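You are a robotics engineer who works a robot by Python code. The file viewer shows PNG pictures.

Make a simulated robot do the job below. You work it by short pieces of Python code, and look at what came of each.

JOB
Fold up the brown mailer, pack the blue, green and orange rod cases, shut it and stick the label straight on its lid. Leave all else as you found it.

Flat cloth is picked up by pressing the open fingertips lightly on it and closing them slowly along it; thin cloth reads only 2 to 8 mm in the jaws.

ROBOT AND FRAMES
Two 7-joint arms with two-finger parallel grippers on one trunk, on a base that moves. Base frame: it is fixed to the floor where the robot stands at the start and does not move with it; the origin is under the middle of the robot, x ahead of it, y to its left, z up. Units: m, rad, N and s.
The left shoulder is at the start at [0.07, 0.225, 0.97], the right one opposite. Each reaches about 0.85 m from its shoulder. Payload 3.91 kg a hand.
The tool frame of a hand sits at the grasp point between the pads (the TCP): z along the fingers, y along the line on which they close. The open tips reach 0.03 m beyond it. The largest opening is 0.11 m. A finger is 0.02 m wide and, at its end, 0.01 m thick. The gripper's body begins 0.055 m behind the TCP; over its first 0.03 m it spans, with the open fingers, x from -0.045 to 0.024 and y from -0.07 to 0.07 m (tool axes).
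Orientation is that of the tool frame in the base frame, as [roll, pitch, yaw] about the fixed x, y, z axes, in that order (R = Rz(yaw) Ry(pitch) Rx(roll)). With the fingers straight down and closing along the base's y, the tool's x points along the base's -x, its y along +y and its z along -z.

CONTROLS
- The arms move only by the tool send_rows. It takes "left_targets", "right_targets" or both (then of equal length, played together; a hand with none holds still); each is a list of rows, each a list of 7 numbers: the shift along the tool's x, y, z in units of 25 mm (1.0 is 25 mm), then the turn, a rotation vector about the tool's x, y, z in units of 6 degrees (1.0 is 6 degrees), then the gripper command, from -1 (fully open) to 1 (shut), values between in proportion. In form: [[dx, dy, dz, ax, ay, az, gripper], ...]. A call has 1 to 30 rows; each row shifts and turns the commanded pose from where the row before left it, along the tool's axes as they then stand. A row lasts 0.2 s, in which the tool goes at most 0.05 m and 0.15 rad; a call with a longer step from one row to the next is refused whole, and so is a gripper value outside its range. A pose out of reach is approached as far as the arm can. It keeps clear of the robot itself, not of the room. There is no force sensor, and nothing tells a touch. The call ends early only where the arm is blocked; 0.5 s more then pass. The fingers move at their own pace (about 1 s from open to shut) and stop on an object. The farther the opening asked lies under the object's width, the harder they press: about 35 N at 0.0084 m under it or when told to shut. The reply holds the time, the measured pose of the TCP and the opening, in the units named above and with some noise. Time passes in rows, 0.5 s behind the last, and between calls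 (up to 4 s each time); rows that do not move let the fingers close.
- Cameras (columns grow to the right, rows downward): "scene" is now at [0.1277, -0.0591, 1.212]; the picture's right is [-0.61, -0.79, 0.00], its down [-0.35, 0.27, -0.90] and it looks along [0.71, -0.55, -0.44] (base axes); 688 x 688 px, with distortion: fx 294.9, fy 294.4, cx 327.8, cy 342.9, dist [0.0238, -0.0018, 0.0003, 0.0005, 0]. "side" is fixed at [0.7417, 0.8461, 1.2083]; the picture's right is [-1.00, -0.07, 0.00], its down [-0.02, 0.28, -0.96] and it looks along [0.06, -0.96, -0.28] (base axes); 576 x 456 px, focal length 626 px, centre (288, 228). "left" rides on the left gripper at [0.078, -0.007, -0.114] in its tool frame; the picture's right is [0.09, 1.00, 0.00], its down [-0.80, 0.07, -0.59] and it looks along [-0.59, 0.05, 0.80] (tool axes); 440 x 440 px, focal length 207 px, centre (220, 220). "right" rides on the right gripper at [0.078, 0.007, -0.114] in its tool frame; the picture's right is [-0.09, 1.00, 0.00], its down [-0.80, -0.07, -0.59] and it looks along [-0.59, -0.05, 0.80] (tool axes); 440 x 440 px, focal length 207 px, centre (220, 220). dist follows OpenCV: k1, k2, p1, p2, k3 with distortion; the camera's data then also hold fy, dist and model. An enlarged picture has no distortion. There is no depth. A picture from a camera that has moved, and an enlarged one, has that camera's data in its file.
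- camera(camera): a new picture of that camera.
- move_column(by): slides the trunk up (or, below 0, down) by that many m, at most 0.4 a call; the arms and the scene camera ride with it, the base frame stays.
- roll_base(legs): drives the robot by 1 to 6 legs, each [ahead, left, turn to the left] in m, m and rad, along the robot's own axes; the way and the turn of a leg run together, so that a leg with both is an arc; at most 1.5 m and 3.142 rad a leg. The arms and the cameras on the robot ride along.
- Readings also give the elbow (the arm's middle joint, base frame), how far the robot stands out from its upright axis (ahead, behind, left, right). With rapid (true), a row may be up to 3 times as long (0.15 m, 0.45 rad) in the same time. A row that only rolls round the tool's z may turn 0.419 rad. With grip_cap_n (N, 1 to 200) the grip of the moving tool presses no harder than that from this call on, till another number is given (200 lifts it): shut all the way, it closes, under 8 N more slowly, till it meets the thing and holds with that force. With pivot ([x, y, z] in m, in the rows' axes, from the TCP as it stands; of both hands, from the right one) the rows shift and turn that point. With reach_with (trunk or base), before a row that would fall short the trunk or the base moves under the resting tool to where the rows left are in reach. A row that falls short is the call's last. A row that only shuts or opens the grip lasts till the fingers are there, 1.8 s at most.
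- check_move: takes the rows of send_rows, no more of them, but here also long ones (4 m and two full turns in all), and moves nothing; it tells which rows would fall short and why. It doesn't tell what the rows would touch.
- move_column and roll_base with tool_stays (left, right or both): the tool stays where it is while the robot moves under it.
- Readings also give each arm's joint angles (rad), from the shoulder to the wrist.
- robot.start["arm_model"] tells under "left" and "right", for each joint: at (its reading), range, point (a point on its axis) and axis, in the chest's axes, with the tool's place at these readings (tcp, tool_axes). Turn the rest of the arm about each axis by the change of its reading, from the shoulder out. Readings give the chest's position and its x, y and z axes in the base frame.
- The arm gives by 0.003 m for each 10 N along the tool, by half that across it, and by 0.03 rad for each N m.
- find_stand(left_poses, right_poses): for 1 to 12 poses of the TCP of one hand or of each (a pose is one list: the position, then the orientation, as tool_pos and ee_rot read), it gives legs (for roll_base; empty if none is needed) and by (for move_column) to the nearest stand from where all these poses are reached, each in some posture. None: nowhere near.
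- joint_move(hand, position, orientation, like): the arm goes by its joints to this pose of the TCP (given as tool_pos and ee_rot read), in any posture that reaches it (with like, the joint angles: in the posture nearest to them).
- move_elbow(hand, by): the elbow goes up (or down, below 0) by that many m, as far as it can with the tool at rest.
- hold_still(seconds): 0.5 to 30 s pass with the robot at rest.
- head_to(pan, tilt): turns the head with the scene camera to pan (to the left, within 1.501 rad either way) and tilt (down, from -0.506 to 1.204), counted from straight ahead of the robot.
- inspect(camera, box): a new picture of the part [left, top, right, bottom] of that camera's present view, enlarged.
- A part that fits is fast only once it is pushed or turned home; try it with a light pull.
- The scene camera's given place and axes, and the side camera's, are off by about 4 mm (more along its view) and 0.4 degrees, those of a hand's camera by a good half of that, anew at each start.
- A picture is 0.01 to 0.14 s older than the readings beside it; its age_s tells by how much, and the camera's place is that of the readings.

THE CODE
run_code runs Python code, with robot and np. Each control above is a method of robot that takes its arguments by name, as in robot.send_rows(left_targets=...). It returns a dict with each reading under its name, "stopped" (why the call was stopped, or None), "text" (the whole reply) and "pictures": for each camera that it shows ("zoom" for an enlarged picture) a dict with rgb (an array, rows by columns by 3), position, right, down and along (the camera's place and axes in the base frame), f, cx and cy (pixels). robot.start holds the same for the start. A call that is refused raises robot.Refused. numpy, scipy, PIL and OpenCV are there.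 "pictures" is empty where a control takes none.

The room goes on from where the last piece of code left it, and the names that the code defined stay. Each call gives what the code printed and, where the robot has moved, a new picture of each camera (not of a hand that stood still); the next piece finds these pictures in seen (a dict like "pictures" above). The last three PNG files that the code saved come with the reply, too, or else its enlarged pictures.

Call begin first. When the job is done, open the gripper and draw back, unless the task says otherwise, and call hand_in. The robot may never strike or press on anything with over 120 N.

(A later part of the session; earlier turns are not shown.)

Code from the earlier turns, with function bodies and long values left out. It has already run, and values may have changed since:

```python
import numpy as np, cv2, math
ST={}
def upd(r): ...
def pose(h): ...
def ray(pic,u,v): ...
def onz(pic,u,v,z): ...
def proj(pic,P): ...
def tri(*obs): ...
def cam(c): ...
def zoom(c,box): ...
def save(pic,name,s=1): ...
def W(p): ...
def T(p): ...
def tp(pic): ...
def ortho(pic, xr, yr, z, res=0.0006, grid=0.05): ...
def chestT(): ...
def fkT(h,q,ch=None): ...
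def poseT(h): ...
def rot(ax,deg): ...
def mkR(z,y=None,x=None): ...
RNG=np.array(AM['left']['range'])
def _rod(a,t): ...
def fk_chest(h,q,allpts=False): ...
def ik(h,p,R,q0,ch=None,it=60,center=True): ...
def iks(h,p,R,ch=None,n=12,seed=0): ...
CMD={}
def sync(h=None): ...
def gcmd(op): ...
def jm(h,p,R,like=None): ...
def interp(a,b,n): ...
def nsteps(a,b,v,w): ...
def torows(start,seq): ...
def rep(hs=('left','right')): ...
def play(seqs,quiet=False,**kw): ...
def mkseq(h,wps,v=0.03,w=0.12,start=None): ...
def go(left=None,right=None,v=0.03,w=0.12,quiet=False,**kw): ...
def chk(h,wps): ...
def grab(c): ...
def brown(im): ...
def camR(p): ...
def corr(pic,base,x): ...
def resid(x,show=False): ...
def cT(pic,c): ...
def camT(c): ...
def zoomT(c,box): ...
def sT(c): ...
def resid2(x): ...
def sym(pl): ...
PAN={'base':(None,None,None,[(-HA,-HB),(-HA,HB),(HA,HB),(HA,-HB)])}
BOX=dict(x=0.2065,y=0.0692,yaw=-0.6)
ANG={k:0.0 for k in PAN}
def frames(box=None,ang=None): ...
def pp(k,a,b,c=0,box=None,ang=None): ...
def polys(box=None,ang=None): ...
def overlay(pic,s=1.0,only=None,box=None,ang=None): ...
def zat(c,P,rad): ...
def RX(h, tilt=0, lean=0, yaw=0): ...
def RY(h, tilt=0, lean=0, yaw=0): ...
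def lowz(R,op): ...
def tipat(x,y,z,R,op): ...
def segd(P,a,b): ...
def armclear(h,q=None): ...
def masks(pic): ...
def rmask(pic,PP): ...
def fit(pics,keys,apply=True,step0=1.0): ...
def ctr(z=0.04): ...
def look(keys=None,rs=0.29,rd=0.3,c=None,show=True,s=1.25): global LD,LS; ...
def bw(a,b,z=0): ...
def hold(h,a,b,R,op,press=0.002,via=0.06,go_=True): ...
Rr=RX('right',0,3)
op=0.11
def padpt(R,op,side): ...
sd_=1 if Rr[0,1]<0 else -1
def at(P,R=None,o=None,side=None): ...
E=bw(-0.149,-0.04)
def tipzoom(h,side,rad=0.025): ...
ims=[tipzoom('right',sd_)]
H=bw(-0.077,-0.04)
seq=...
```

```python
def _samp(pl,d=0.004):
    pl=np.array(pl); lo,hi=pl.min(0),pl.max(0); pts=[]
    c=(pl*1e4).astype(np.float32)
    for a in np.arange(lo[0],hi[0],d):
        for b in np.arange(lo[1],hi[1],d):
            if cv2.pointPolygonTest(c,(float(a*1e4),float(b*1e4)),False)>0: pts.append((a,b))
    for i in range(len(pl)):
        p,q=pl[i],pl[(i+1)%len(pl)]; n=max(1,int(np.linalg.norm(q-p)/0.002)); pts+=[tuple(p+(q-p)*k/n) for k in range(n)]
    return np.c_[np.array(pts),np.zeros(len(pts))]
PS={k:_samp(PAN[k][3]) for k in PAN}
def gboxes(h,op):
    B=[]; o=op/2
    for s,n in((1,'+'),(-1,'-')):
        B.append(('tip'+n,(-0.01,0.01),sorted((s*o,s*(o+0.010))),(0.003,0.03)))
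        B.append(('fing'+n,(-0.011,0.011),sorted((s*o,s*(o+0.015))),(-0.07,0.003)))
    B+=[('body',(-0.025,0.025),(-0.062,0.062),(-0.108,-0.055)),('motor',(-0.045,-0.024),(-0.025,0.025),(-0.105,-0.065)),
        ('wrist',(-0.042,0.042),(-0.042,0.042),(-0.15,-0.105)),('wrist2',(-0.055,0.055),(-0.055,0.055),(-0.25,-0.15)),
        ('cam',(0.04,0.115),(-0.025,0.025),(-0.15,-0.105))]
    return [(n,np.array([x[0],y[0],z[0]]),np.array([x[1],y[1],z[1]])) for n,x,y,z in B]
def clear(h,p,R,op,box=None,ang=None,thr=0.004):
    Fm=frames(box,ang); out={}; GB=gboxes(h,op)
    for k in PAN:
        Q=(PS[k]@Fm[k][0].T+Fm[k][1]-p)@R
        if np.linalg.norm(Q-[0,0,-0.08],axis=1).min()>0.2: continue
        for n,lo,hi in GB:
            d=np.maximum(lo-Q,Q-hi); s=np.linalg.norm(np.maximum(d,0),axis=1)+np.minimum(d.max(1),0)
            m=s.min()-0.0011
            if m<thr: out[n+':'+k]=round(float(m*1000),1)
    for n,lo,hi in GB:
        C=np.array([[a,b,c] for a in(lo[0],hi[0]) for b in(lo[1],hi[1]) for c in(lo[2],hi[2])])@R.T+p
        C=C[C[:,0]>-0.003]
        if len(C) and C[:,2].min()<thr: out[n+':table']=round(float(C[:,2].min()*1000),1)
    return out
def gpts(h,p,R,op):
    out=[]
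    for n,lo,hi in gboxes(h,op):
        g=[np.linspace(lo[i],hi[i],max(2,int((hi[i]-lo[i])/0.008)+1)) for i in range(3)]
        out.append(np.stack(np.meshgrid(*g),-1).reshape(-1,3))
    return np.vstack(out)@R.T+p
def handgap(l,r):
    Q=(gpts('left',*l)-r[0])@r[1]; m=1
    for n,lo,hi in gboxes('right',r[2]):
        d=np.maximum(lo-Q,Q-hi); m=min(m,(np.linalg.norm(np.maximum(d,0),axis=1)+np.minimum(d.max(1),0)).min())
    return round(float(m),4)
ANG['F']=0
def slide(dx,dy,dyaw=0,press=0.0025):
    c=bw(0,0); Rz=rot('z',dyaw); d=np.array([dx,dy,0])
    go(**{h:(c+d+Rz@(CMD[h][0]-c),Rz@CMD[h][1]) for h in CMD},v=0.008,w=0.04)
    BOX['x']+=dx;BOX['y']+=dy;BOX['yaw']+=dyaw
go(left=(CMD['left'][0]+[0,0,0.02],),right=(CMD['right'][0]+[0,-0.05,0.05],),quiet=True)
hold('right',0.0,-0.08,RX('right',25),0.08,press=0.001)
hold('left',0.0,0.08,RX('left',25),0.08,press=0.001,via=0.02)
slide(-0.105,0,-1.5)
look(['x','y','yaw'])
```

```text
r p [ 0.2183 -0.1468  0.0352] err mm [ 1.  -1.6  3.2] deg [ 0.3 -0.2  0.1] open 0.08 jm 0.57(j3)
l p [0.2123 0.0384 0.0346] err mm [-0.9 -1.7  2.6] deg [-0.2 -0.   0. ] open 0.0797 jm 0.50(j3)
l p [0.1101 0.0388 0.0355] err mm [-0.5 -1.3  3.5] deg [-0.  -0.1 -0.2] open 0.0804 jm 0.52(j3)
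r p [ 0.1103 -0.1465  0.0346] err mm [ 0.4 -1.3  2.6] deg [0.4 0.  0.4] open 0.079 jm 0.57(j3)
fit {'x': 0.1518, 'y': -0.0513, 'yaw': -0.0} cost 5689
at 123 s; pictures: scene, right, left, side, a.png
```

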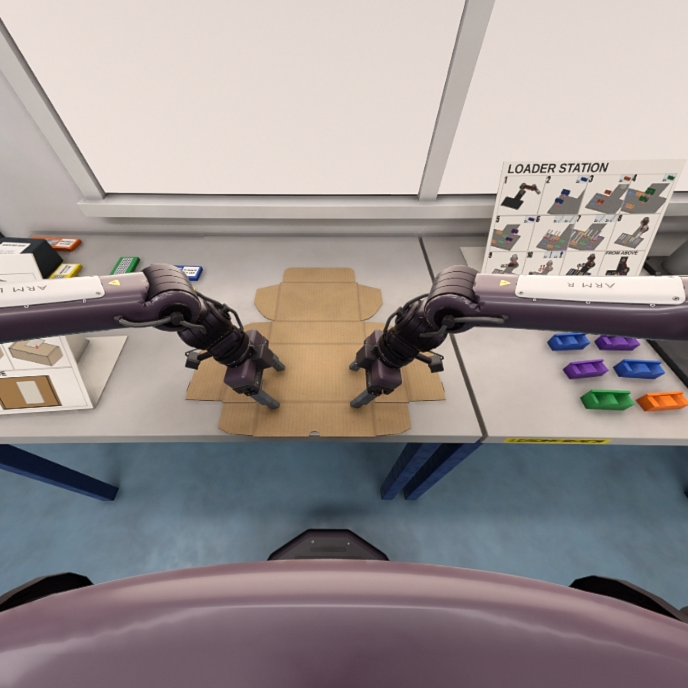

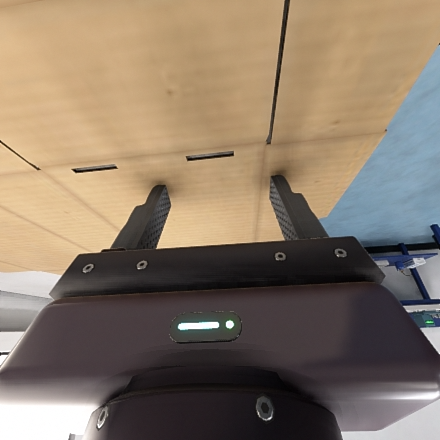

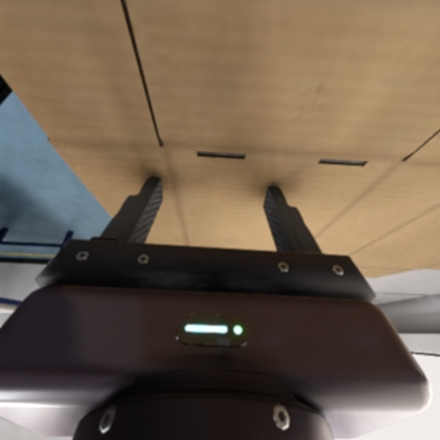

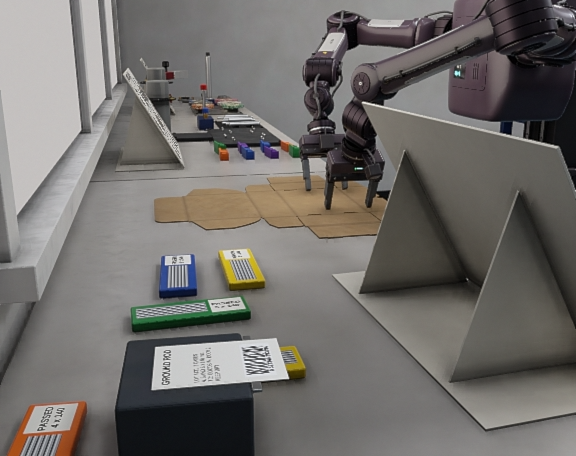

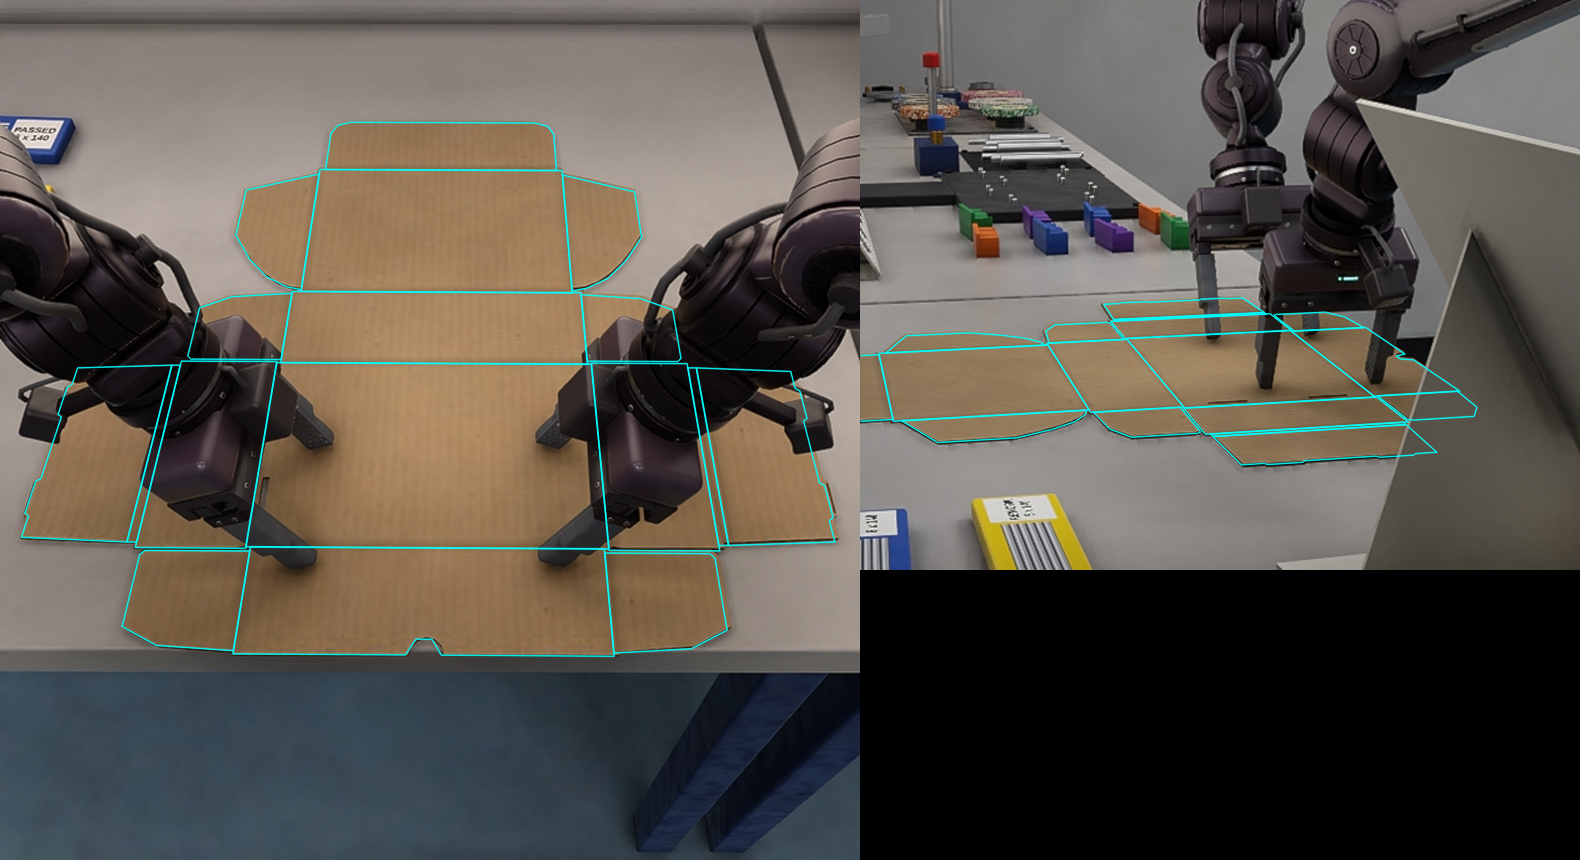

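```python
go(left=(CMD['left'][0]+[0,0,0.015],),right=(CMD['right'][0]+[0,0,0.015],),quiet=True)
hold('right',0.03,-0.08,RX('right',25),0.08,press=0.001,via=0.012)
hold('left',0.03,0.08,RX('left',25),0.08,press=0.001,via=0.012)
slide(-0.055,0,0); BOX['x']+=0.02
look(['x','y','yaw'],show=False)
print(onz(LS,344,520,0))
f=camT('scene'); print([onz(f,u,436,0) for u in (150,450)])
z=zat('scene',[0,BOX['y'],0],0.25); save(ortho(z,(-0.08,0.12),(-0.3,0.2),0.0,res=0.0005,grid=0.02),'a.png')
```

```text
r p [ 0.1819 -0.145   0.0341] err mm [ 0.2 -1.   2.1] deg [ 0.2 -0.1  0.1] open 0.0797 jm 0.59(j3)
l p [0.1836 0.0405 0.0346] err mm [ 1.8 -0.9  2.6] deg [-0.1  0.  -0. ] open 0.0803 jm 0.53(j3)
l p [0.1269 0.0398 0.0334] err mm [ 0.1 -1.6  1.4] deg [-0.1  0.  -0. ] open 0.0799 jm 0.51(j3)
r p [ 0.1251 -0.1462  0.0339] err mm [-1.6 -2.2  1.9] deg [ 0.3 -0.2 -0. ] open 0.0794 jm 0.58(j3)
fit {'x': 0.1215, 'y': -0.0525, 'yaw': 0.1} cost 4946
[ 0.0119 -0.0539  0.    ]
[array([0.0033, 0.2631, 0.    ]), array([ 0.006 , -0.3143,  0.    ])]
at 131 s; pictures: scene, right, left, side, a.png
```

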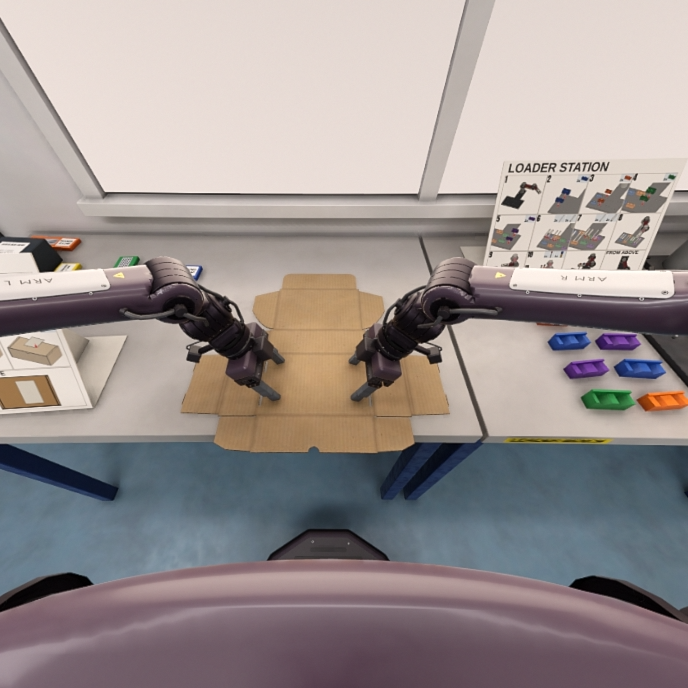

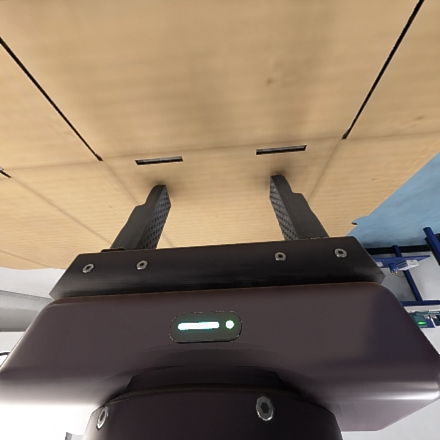

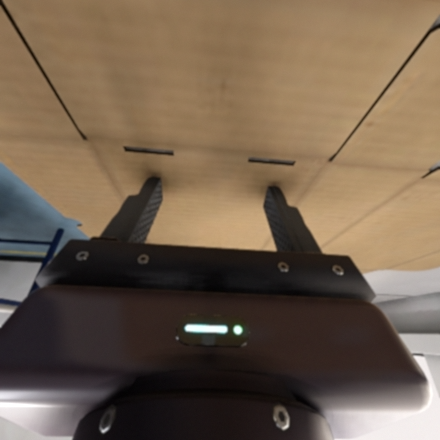

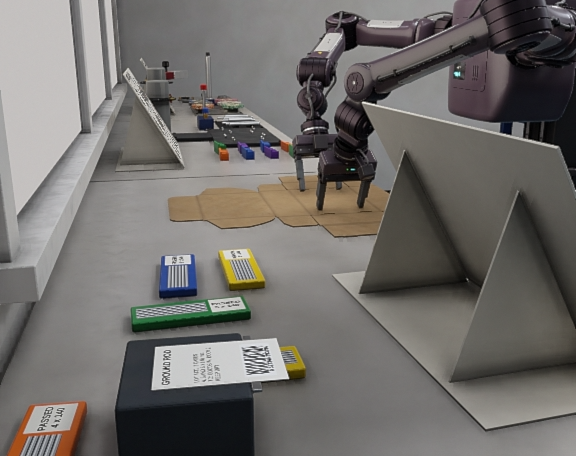

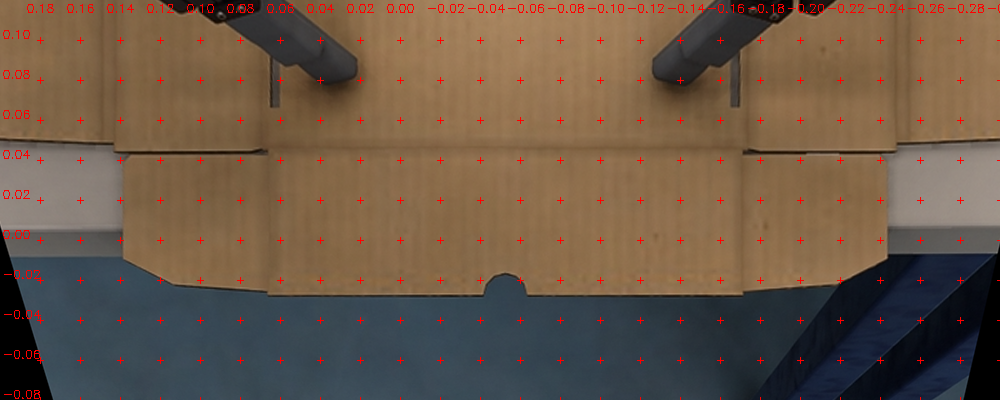

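```python
go(left=(CMD['left'][0]+[0,0,0.015],),right=[(CMD['right'][0]+[0,0,0.015],),(CMD['right'][0]+[0,-0.03,0.08],)],quiet=True)
hold('left',0.035,0.08,RX('left',35),0.055,press=0.002,via=0.012)
def front_pose(th,b=-0.06,op=0.11,tilt=10):
    t=math.radians(th); lean=float(np.clip(90-th,0,25)); R=RX('right',0,0); R=rot('z',BOX['yaw'])@rot('y',-lean)@rot('x',tilt)@R
    sd=1 if R[0,1]<0 else -1
    d=np.array([-math.cos(t),0,math.sin(t)]); n=np.array([-math.sin(t),0,-math.cos(t)])
    if th<=65: P=np.array([-0.077,b,0.001])+0.072*d+0.001*n; c=np.array([0,sd*op/2,0.010])
    else: P=np.array([-0.077,b,0.001])+0.052*d+0.001*n; c=np.array([0,sd*op/2,0.03])
    return bw(*P)-R@c,R
q=ST['right_joint angles']
for th in(0,20,45,65,80,90,120):
    p,R=front_pose(th); q,e,m,_=ik('right',p,R,q); a=dict(ANG,F=th)
    print(th,p,round(e,4),round(m,2),clear('right',p,R,0.11,ang=a),clear('left',*CMD['left'],0.055,ang=a),handgap((*CMD['left'],0.055),(p,R,0.11)))
p,R=front_pose(0); chk('right',[(p+[-0.02,0,0.08],R),(p+[-0.02,0,0],R),(p,R)])
```

```text
l p [0.1552 0.0438 0.0331] err mm [-1.3 -0.9  3.4] deg [-0.2 -0.2 -0.1] open 0.055 jm 0.52(j3)
0 [ 0.0182 -0.1144  0.0322] 0.0 0.24 {'tip+:F': -0.6, 'fing+:F': 3.0} {'tip+:base': -2.2, 'tip-:base': -2.3, 'tip+:B': 3.4, 'tip+:table': -0.6, 'tip-:table': -0.6} 0.1245
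20 [ 0.0222 -0.1144  0.0569] 0.0 0.21 {'tip+:F': -0.4, 'fing+:F': 3.3} {'tip+:base': -2.2, 'tip-:base': -2.3, 'tip+:B': 3.4, 'tip+:table': -0.6, 'tip-:table': -0.6} 0.1306
45 [ 0.0386 -0.1144  0.0834] 0.0 0.21 {'tip+:F': -0.1, 'fing+:F': 3.7} {'tip+:base': -2.2, 'tip-:base': -2.3, 'tip+:B': 3.4, 'tip+:table': -0.6, 'tip-:table': -0.6} 0.1392
65 [ 0.0589 -0.1143  0.098 ] 0.0 0.25 {'tip+:F': -0.1, 'fing+:F': 4.0} {'tip+:base': -2.2, 'tip-:base': -2.3, 'tip+:B': 3.4, 'tip+:table': -0.6, 'tip-:table': -0.6} 0.1446
80 [ 0.0836 -0.1178  0.0907] 0.0 0.33 {'tip+:F': -0.1, 'fing+:F': 3.6} {'tip+:base': -2.2, 'tip-:base': -2.3, 'tip+:B': 3.4, 'tip+:table': -0.6, 'tip-:table': -0.6} 0.1375
90 [ 0.0986 -0.1178  0.0825] 0.0 0.33 {'tip+:F': -0.1, 'fing+:F': 3.6} {'tip+:base': -2.2, 'tip-:base': -2.3, 'tip+:B': 3.4, 'tip+:table': -0.6, 'tip-:table': -0.6} 0.1312
120 [ 0.1247 -0.1178  0.0761] 0.0 0.33 {'tip+:F': -0.2} {'tip+:base': -2.2, 'tip-:base': -2.3, 'tip+:B': 3.4, 'tip+:table': -0.6, 'tip-:table': -0.6} 0.1275
every row is in reach
at 134 s; pictures: scene, right, left, side
```

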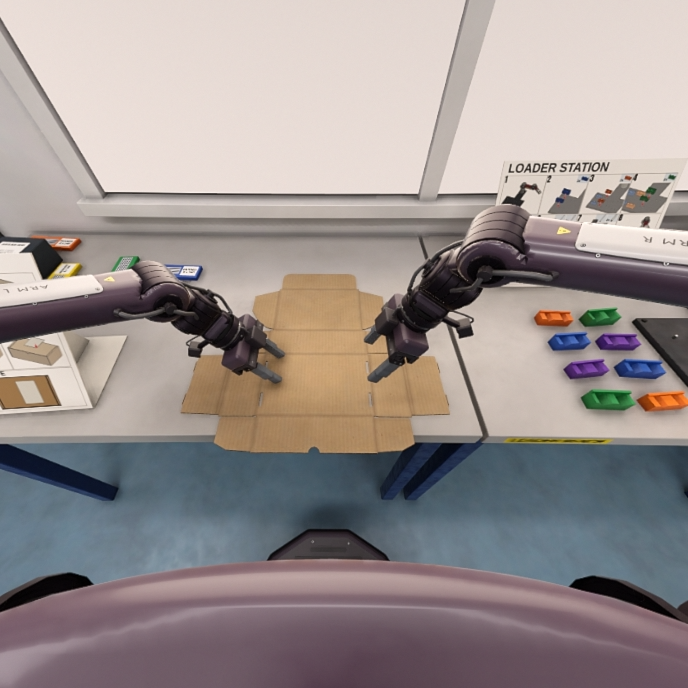

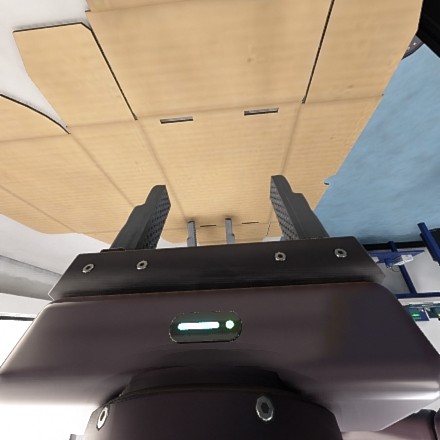

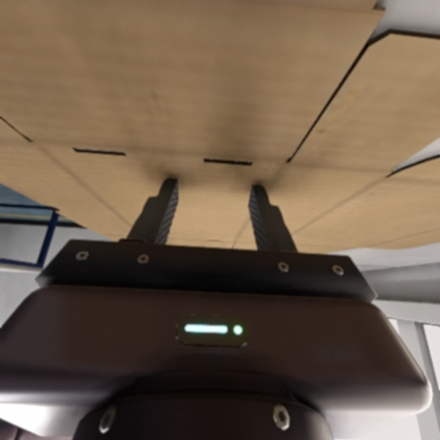

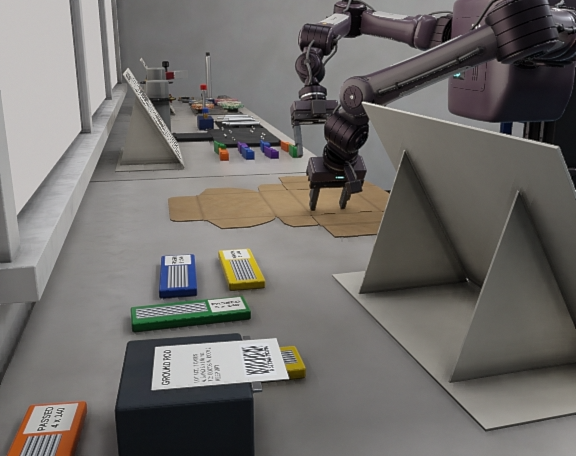

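```python
p,R=front_pose(0)
go(right=[(p+[-0.015,0,0.07],R,0.11),(p+[-0.015,0,-0.004],R)],quiet=True)
go(right=(p+[0.0005,0,-0.004],R),v=0.004)
play({'right':[(front_pose(t)[0]+[0.001,0,0],front_pose(t)[1],-1.0) for t in range(0,46,3)]})
ANG['F']=45; look(['F','x','yaw'],show=False); im1=overlay(LS)
play({'right':[(*front_pose(t),-1.0) for t in range(48,91,3)]})
ANG['F']=90; look(['F','x','yaw'],show=False); im2=overlay(LS)
save(np.hstack([im1,im2]),'a.png')
```

```text
r p [ 0.0167 -0.1132  0.0295] err mm [-2.   1.2  1.3] deg [-0.1 -0.1  0.2] open 0.1097 jm 0.23(j4)
r p [ 0.0366 -0.1165  0.0829] err mm [-3.  -2.2 -0.5] deg [-0.4  0.3  0.7] open 0.1099 jm 0.20(j4)
fit {'F': 26.0, 'x': 0.1318, 'yaw': 3.1} cost 11678
r p [ 0.1122 -0.1185  0.0842] err mm [-0.1  0.4  1.7] deg [-0.2  0.2  0.6] open 0.1099 jm 0.38(j5)
fit {'F': 82.0, 'x': 0.1518, 'yaw': 15.1} cost 15871
at 144 s; pictures: scene, right, side, a.png
```

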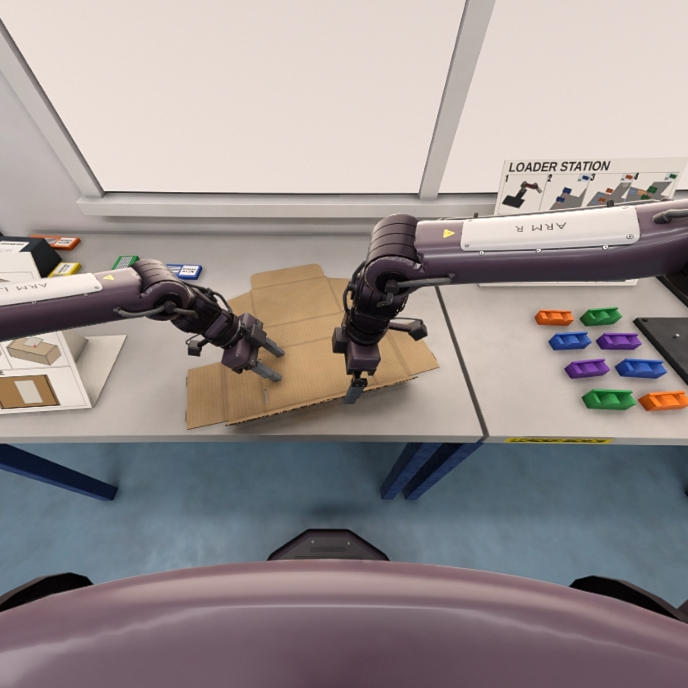

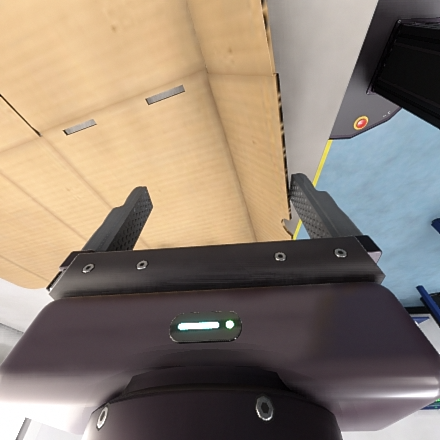

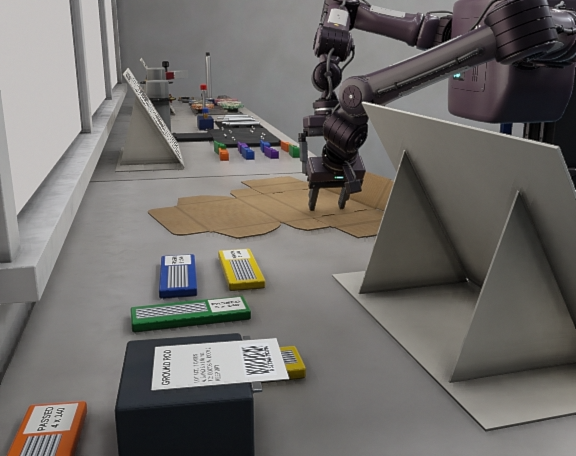

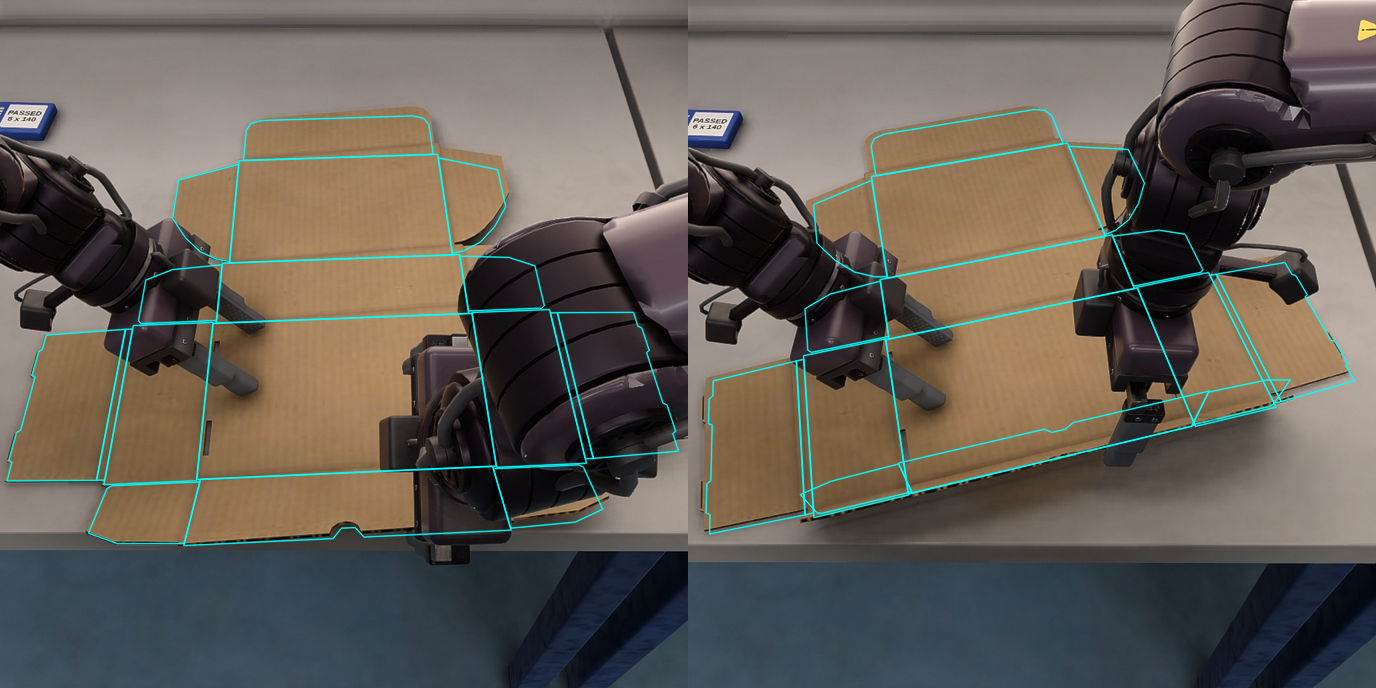

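```python
ANG['F']=50; look(['x','y','yaw','F'],show=False)
go(right=[(CMD['right'][0]+[-0.05,0,0.0],),(CMD['right'][0]+[-0.05,-0.03,0.08],),([0.15,-0.3,0.2],RX('right',20))],v=0.015,quiet=True)
go(left=[(CMD['left'][0]+[0,0,0.02],),([0.18,0.15,0.2],RX('left',30))],quiet=True)
ANG['F']=30; look(['x','y','yaw','F','eFL','eFR'])
```

```text
fit {'x': 0.1568, 'y': -0.0458, 'yaw': 15.6, 'F': 32.5} cost 5999
fit {'x': 0.1558, 'y': -0.0473, 'yaw': 15.6, 'F': 29.5, 'eFL': 3.0, 'eFR': 3.0} cost 5216
at 151 s; pictures: scene, right, left, side, a.png
```

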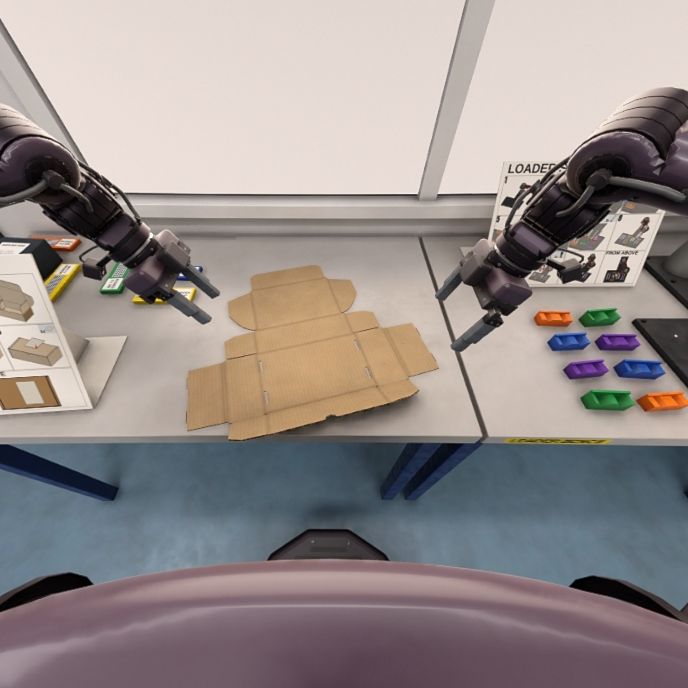

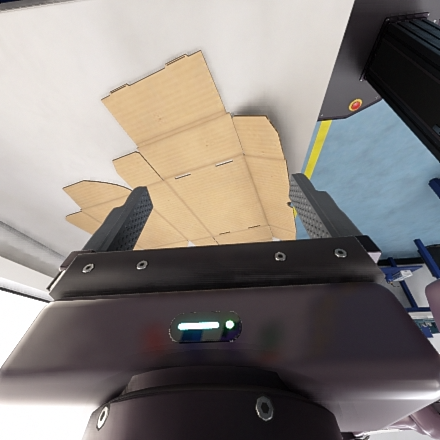

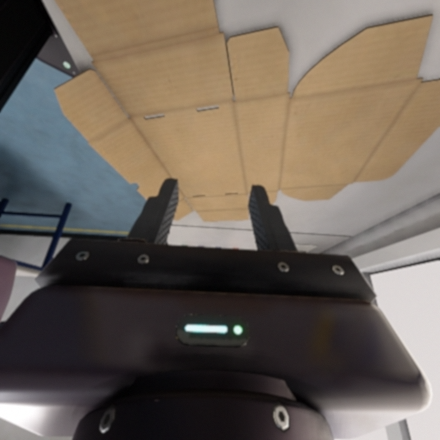

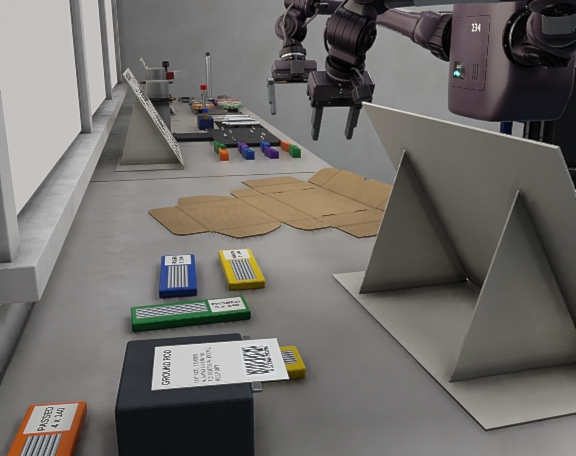

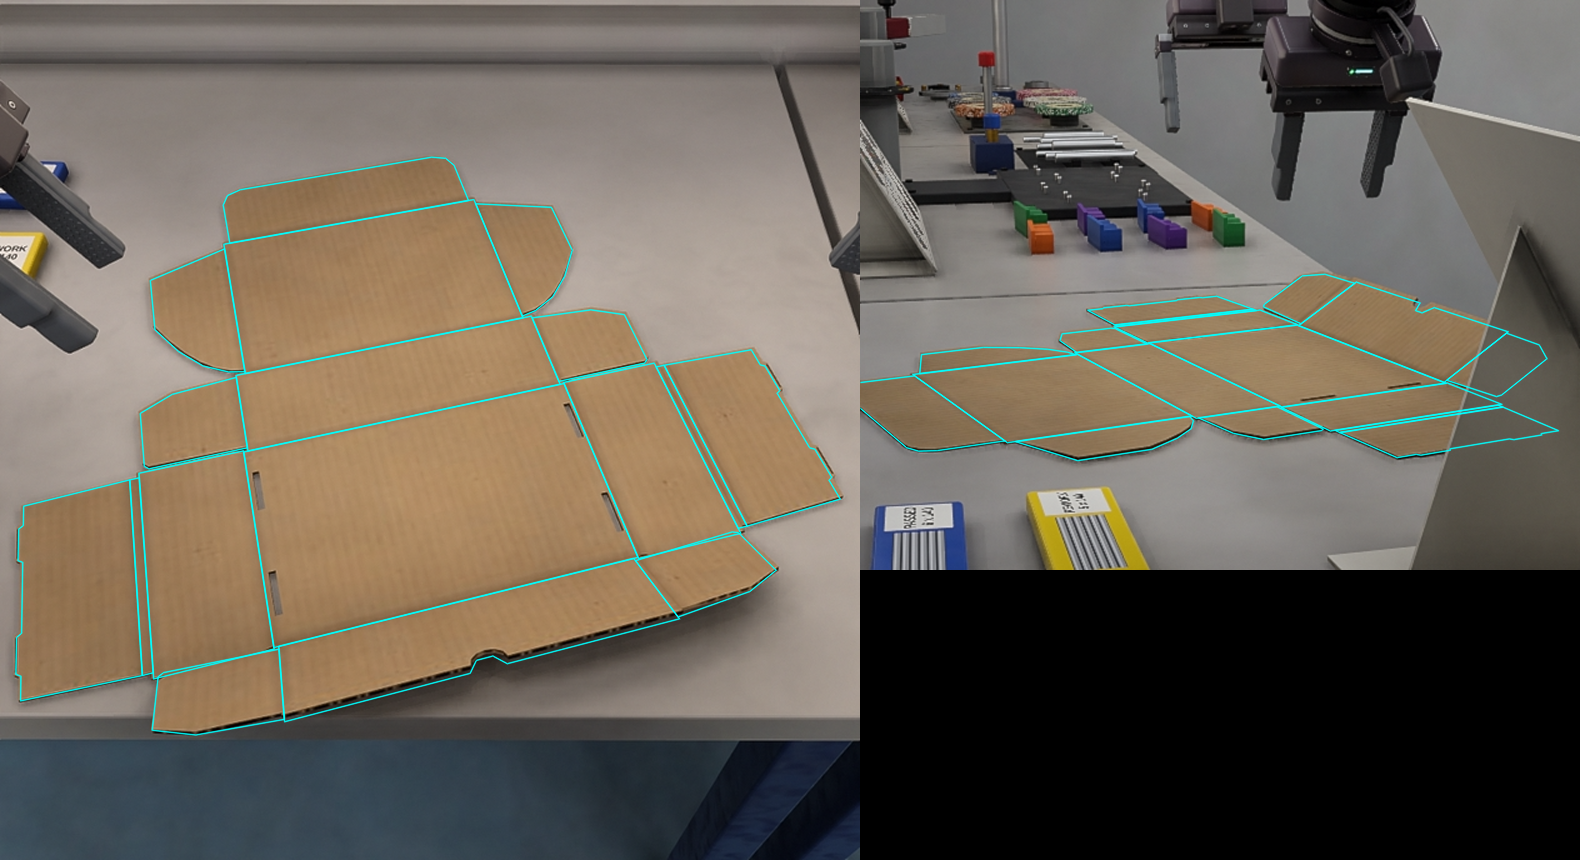

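```python
def gpose(k,a,b,appr,sgn,box=None,ang=None,off=0.0):
    # fingertip centre at flat point (a,b) of panel k; appr = direction of tool z in the flat plane (deg, 0=+a, 90=+b); tool y = sgn*inner normal
    R0,t=frames(box,ang)[k]; z=R0@np.array([math.cos(math.radians(appr)),math.sin(math.radians(appr)),0]); y=sgn*R0[:,2]
    R=mkR(z,y=y); return t+R0@np.array([a,b,off])-0.03*z,R
def test(h,poses,op=0.0,q=None,states=None,other=None,thr=0.003):
    q=np.array(ST[h+'_joint angles']) if q is None else q
    for i,(p,R) in enumerate(poses):
        q,e,m,pts=ik(h,p,R,q); b,a=states[i] if states else (None,None)
        s='%d p%s e%.3f m%.2f(j%d) %s'%(i,p.round(3),e,m,np.minimum(q-RNG[:,0],RNG[:,1]-q).argmin()+1,clear(h,p,R,op,b,a,thr))
        if other: s+=' gap %s'%(handgap((p,R,op),other) if h=='left' else handgap(other,(p,R,op)))
        print(s)
    return q
ANG.update(F=31,eFL=0,eFR=0)
for sgn in(1,-1):
  for appr in (30,50):
    print(sgn,appr); q=test('right',[gpose('F',-0.128,-0.045,appr,sgn)],0.03); print(q.round(2),gpose('F',-0.128,-0.045,appr,sgn)[1][:,0])
```

```text
1 30
0 p[ 0.034 -0.144  0.041] e0.000 m0.19(j4) {}
[ 0.2   1.19 -1.09  2.32  0.08 -0.3   2.62] [-0.6459  0.7187  0.2575]
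1 50
0 p[ 0.042 -0.15   0.037] e0.000 m0.30(j7) {'tip-:table': 2.0, 'body:table': -7.5}
[ 0.14  1.16 -0.84  2.12 -0.27  0.2   2.71] [-0.8054  0.4423  0.3945]
-1 30
0 p[ 0.034 -0.144  0.041] e0.000 m0.19(j4) {}
[ 0.48  1.23 -1.4   2.32  0.17 -0.31 -0.47] [ 0.6459 -0.7187 -0.2575]
-1 50
0 p[ 0.042 -0.15   0.037] e0.000 m0.39(j4) {'tip+:table': 2.0, 'body:table': -7.5}
[ 0.6   1.24 -1.38  2.13 -0.06  0.21 -0.34] [ 0.8054 -0.4423 -0.3945]
at 151 s; pictures: none, as the robot has not moved
```

```python
GF=('F',-0.127,-0.035,20,1)
p,R=gpose(*GF); pre=p-0.045*R[:,2]
test('right',[(pre+[0,0,0.05],R),(pre,R),(p,R)],0.025)
chk('right',[(pre+[0,0,0.05],R),(pre,R),(p,R)])
```

```text
0 p[-0.002 -0.154  0.113] e0.109 m0.00(j4) {}
1 p[-0.002 -0.154  0.063] e0.000 m0.01(j4) {}
2 p[ 0.029 -0.13   0.041] e0.000 m0.14(j4) {}
right hand would fall short: row 14, 16, 17, 18 (row 14: joint 4 at its end (1 is at the shoulder); short by 0.006 m and 0.07 rad; another posture of the arm reaches the last pose; with reach_with the robot looks for a place from which the rows are in reach)
at 151 s; pictures: scene, side
```

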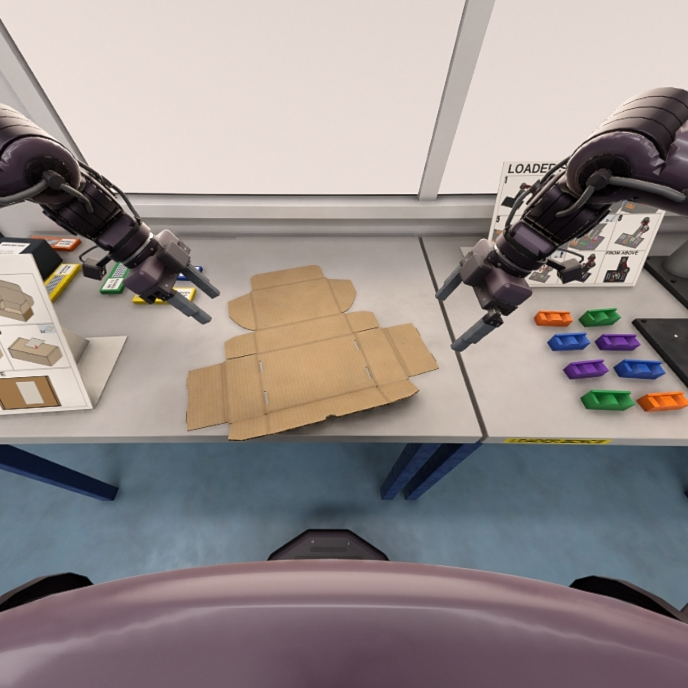

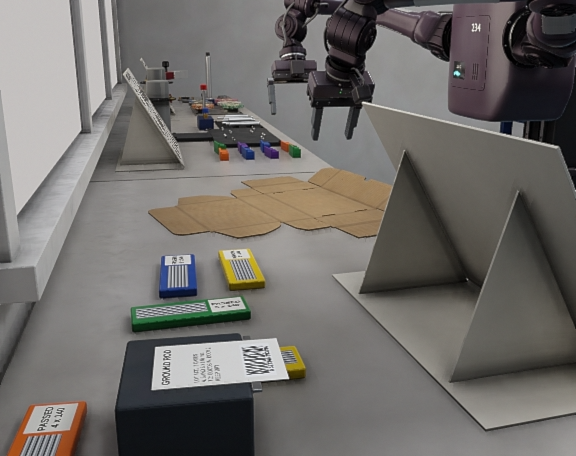

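```python
def rebase(dx,dy,dth=0):
    r=upd(robot.roll_base(legs=[[dx,dy,dth]])); 
    if r['stopped']: print(r['stopped'])
    resync(); print('chest',T(ST['chest position']))
def resync():
    upd(robot.hold_still(seconds=0.5)); sync()
    for h in CMD:
        try: jm(h,*CMD[h],like=ST[h+'_joint angles'])
        except Exception as e: print(h,e)
rebase(-0.07,0.02)
chk('right',[(pre+[0,0,0.04],R),(pre,R),(p,R)])
go(right=[(pre+[0,0,0.04],R,0.025),(pre,R)],quiet=True); go(right=(p,R),v=0.008)
def handview(h,rad=0.06):
    p,R=poseT(h); return zat(h,p+0.02*R[:,2],rad)
save(overlay(handview('right'),1.5),'a.png')
```

```text
chest [-0.4023 -0.0614  0.356 ]
every row is in reach
r p [ 0.029  -0.1298  0.0417] err mm [-0.3 -0.2  0.3] deg [ 0.   0.1 -0.1] open 0.0251 jm 0.10(j7)
at 162 s; pictures: scene, right, left, side, a.png
```

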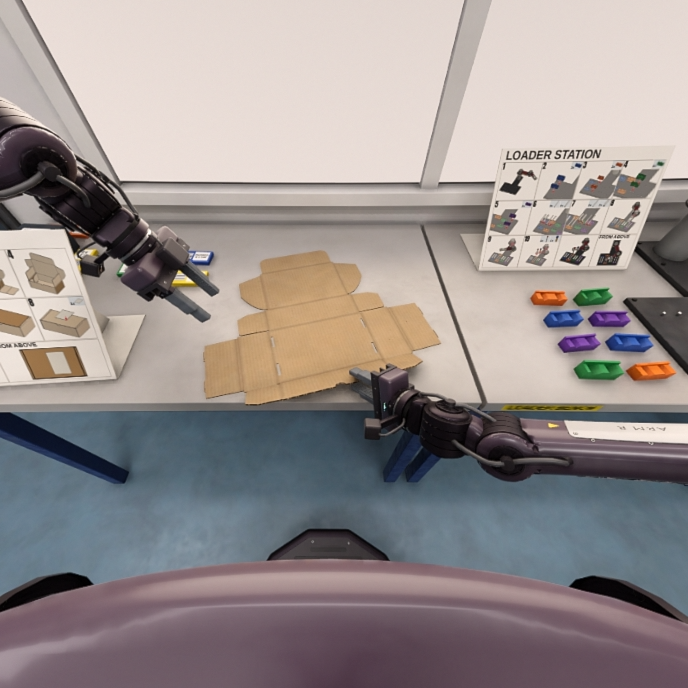

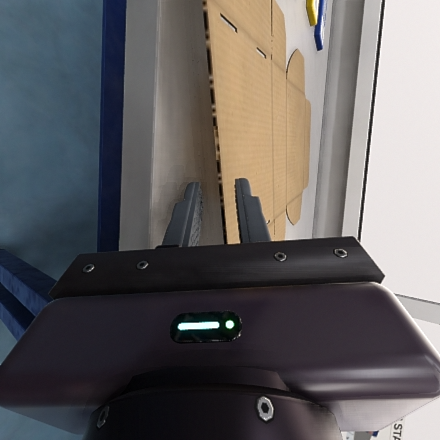

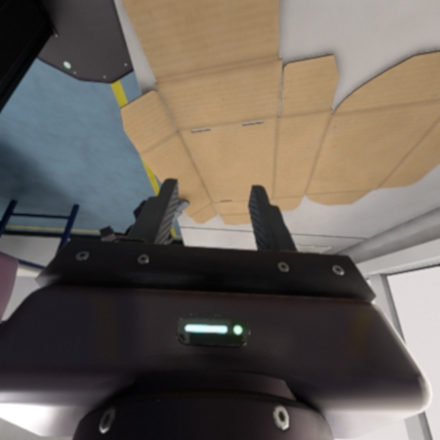

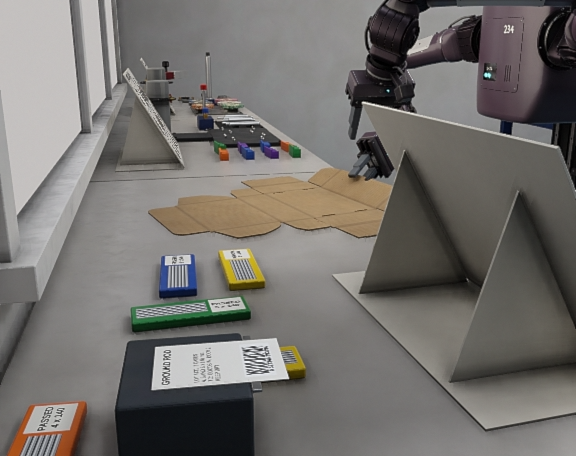

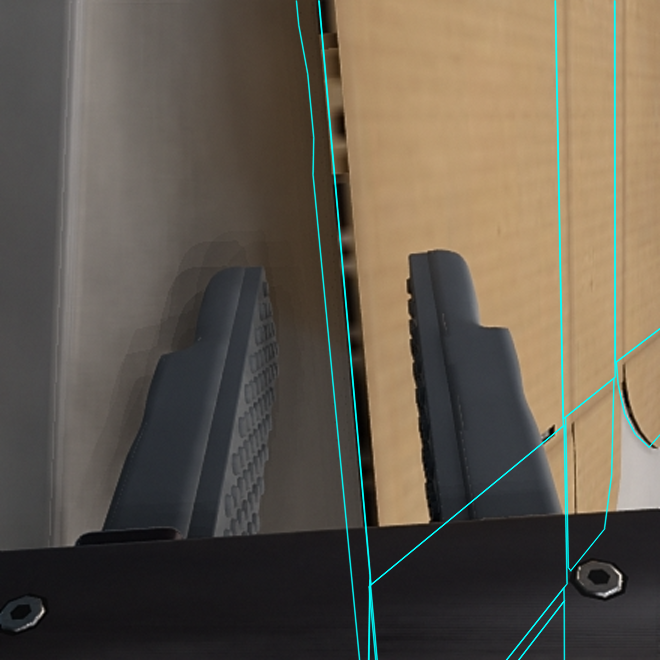

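```python
ANG['F']=32.5
arc=[gpose(*GF,ang=dict(ANG,F=t)) for t in np.arange(32.5,86,3.5)]
test('right',arc[::5],0.002,states=[(None,dict(ANG,F=t)) for t in np.arange(32.5,86,3.5)[::5]])
chk('right',[arc[0],arc[5],arc[10],arc[-1]])
go(right=arc[0],quiet=True)
def grip(h,op,**kw):
    return play({h:[(CMD[h][0],CMD[h][1],gcmd(op))]*2},**kw)
grip('right',0.0,grip_cap_n=25)
```

```text
0 p[ 0.03  -0.129  0.043] e0.000 m0.27(j4) {'tip+:F': -0.1, 'fing+:F': -0.1, 'tip-:F': -0.1, 'fing-:F': -0.1}
1 p[ 0.045 -0.125  0.061] e0.002 m0.00(j7) {'tip+:F': -0.1, 'fing+:F': -0.1, 'tip-:F': -0.1, 'fing-:F': -0.1}
2 p[ 0.065 -0.12   0.073] e0.212 m0.00(j5) {'tip+:F': -0.1, 'fing+:F': -0.1, 'tip-:F': -0.1, 'fing-:F': -0.1}
3 p[ 0.087 -0.113  0.079] e0.298 m0.00(j5) {'tip+:F': -0.1, 'fing+:F': -0.1, 'tip-:F': -0.1, 'fing-:F': -0.1}
right hand would fall short: row 5, 6, 7, 8, 9, 10 (row 5: joint 5, 7 at its end (1 is at the shoulder); short by 0.006 m and 0.07 rad; another posture of the arm reaches the last pose; with reach_with the robot looks for a place from which the rows are in reach)
r p [ 0.0314 -0.1296  0.0444] err mm [ 1.2 -0.2  1.3] deg [ 0.3 -0.2 -0.2] open 0.0028 jm 0.06(j7)
at 165 s; pictures: scene, right, side
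```

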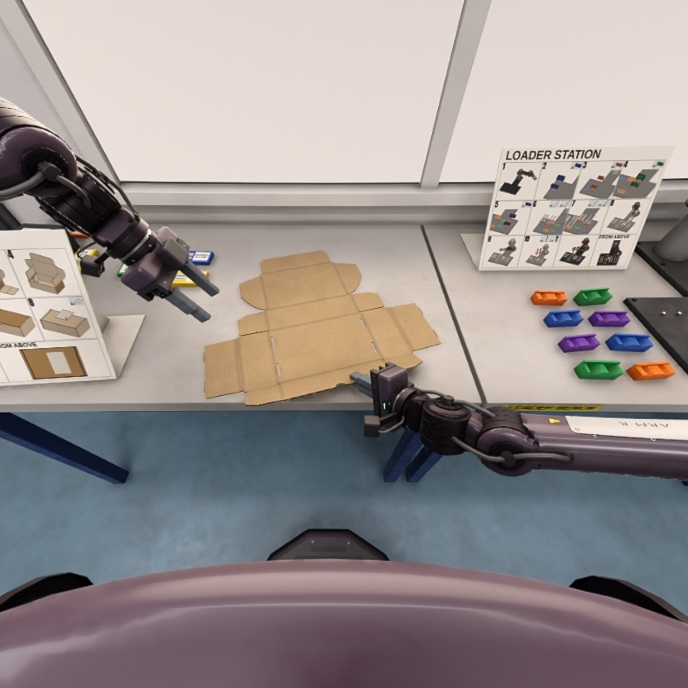

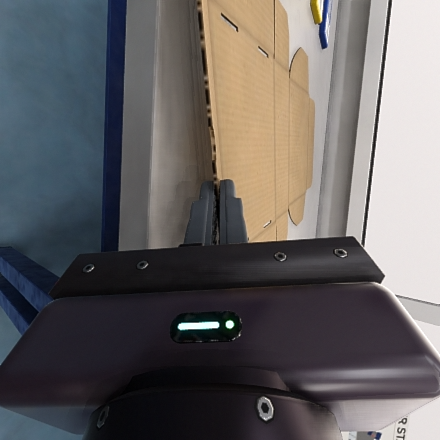

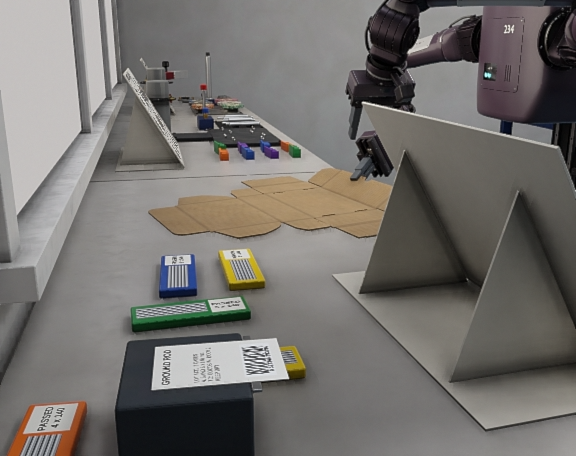

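```python
def bmix(b0,b1,t): return {k:b0[k]+(b1[k]-b0[k])*t for k in('x','y','yaw')}
B1=dict(x=0.20,y=-0.06,yaw=0.0)
sts=[(bmix(BOX,B1,t),dict(ANG,F=32.5+6*min(1,t*3))) for t in np.linspace(0,1,6)]
ps=[gpose(*GF,box=b,ang=a) for b,a in sts]
test('right',ps,0.0025,states=sts,thr=-0.001); chk('right',ps)
for sg,ap in((-1,20),(-1,0),(-1,40)):
    print(sg,ap)
    sts2=[(B1,dict(ANG,F=t)) for t in(33,60,90,115)]
    test('right',[gpose('F',-0.125,-0.035,ap,sg,box=b,ang=a) for b,a in sts2],0.0025,states=sts2,thr=-0.001,q=np.array([0.5,1.2,-1.4,2.2,0.1,-0.3,-0.4]))
```

```text
0 p[ 0.03  -0.129  0.043] e0.000 m0.27(j4) {}
1 p[ 0.038 -0.124  0.047] e0.000 m0.29(j4) {}
2 p[ 0.044 -0.12   0.05 ] e0.000 m0.30(j4) {}
3 p[ 0.05  -0.115  0.05 ] e0.000 m0.30(j4) {}
4 p[ 0.056 -0.11   0.05 ] e0.000 m0.31(j4) {}
5 p[ 0.062 -0.105  0.05 ] e0.000 m0.33(j4) {}
every row is in reach
-1 20
0 p[ 0.059 -0.105  0.043] e0.000 m0.34(j4) {}
1 p[ 0.085 -0.105  0.067] e0.000 m0.43(j5) {}
2 p[ 0.123 -0.105  0.077] e0.000 m0.37(j5) {}
3 p[ 0.155 -0.105  0.07 ] e0.000 m0.22(j3) {}
-1 0
0 p[ 0.058 -0.095  0.044] e0.000 m0.43(j4) {}
1 p[ 0.084 -0.095  0.069] e0.000 m0.31(j6) {}
2 p[ 0.123 -0.095  0.079] e0.041 m0.00(j6) {}
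3 p[ 0.156 -0.095  0.072] e0.101 m0.00(j6) {}
-1 40
0 p[ 0.063 -0.114  0.04 ] e0.000 m0.42(j4) {}
1 p[ 0.088 -0.114  0.063] e0.000 m0.55(j4) {}
2 p[ 0.123 -0.114  0.072] e0.000 m0.50(j5) {}
3 p[ 0.153 -0.114  0.065] e0.000 m0.44(j5) {}
at 165 s; pictures: scene, side
```

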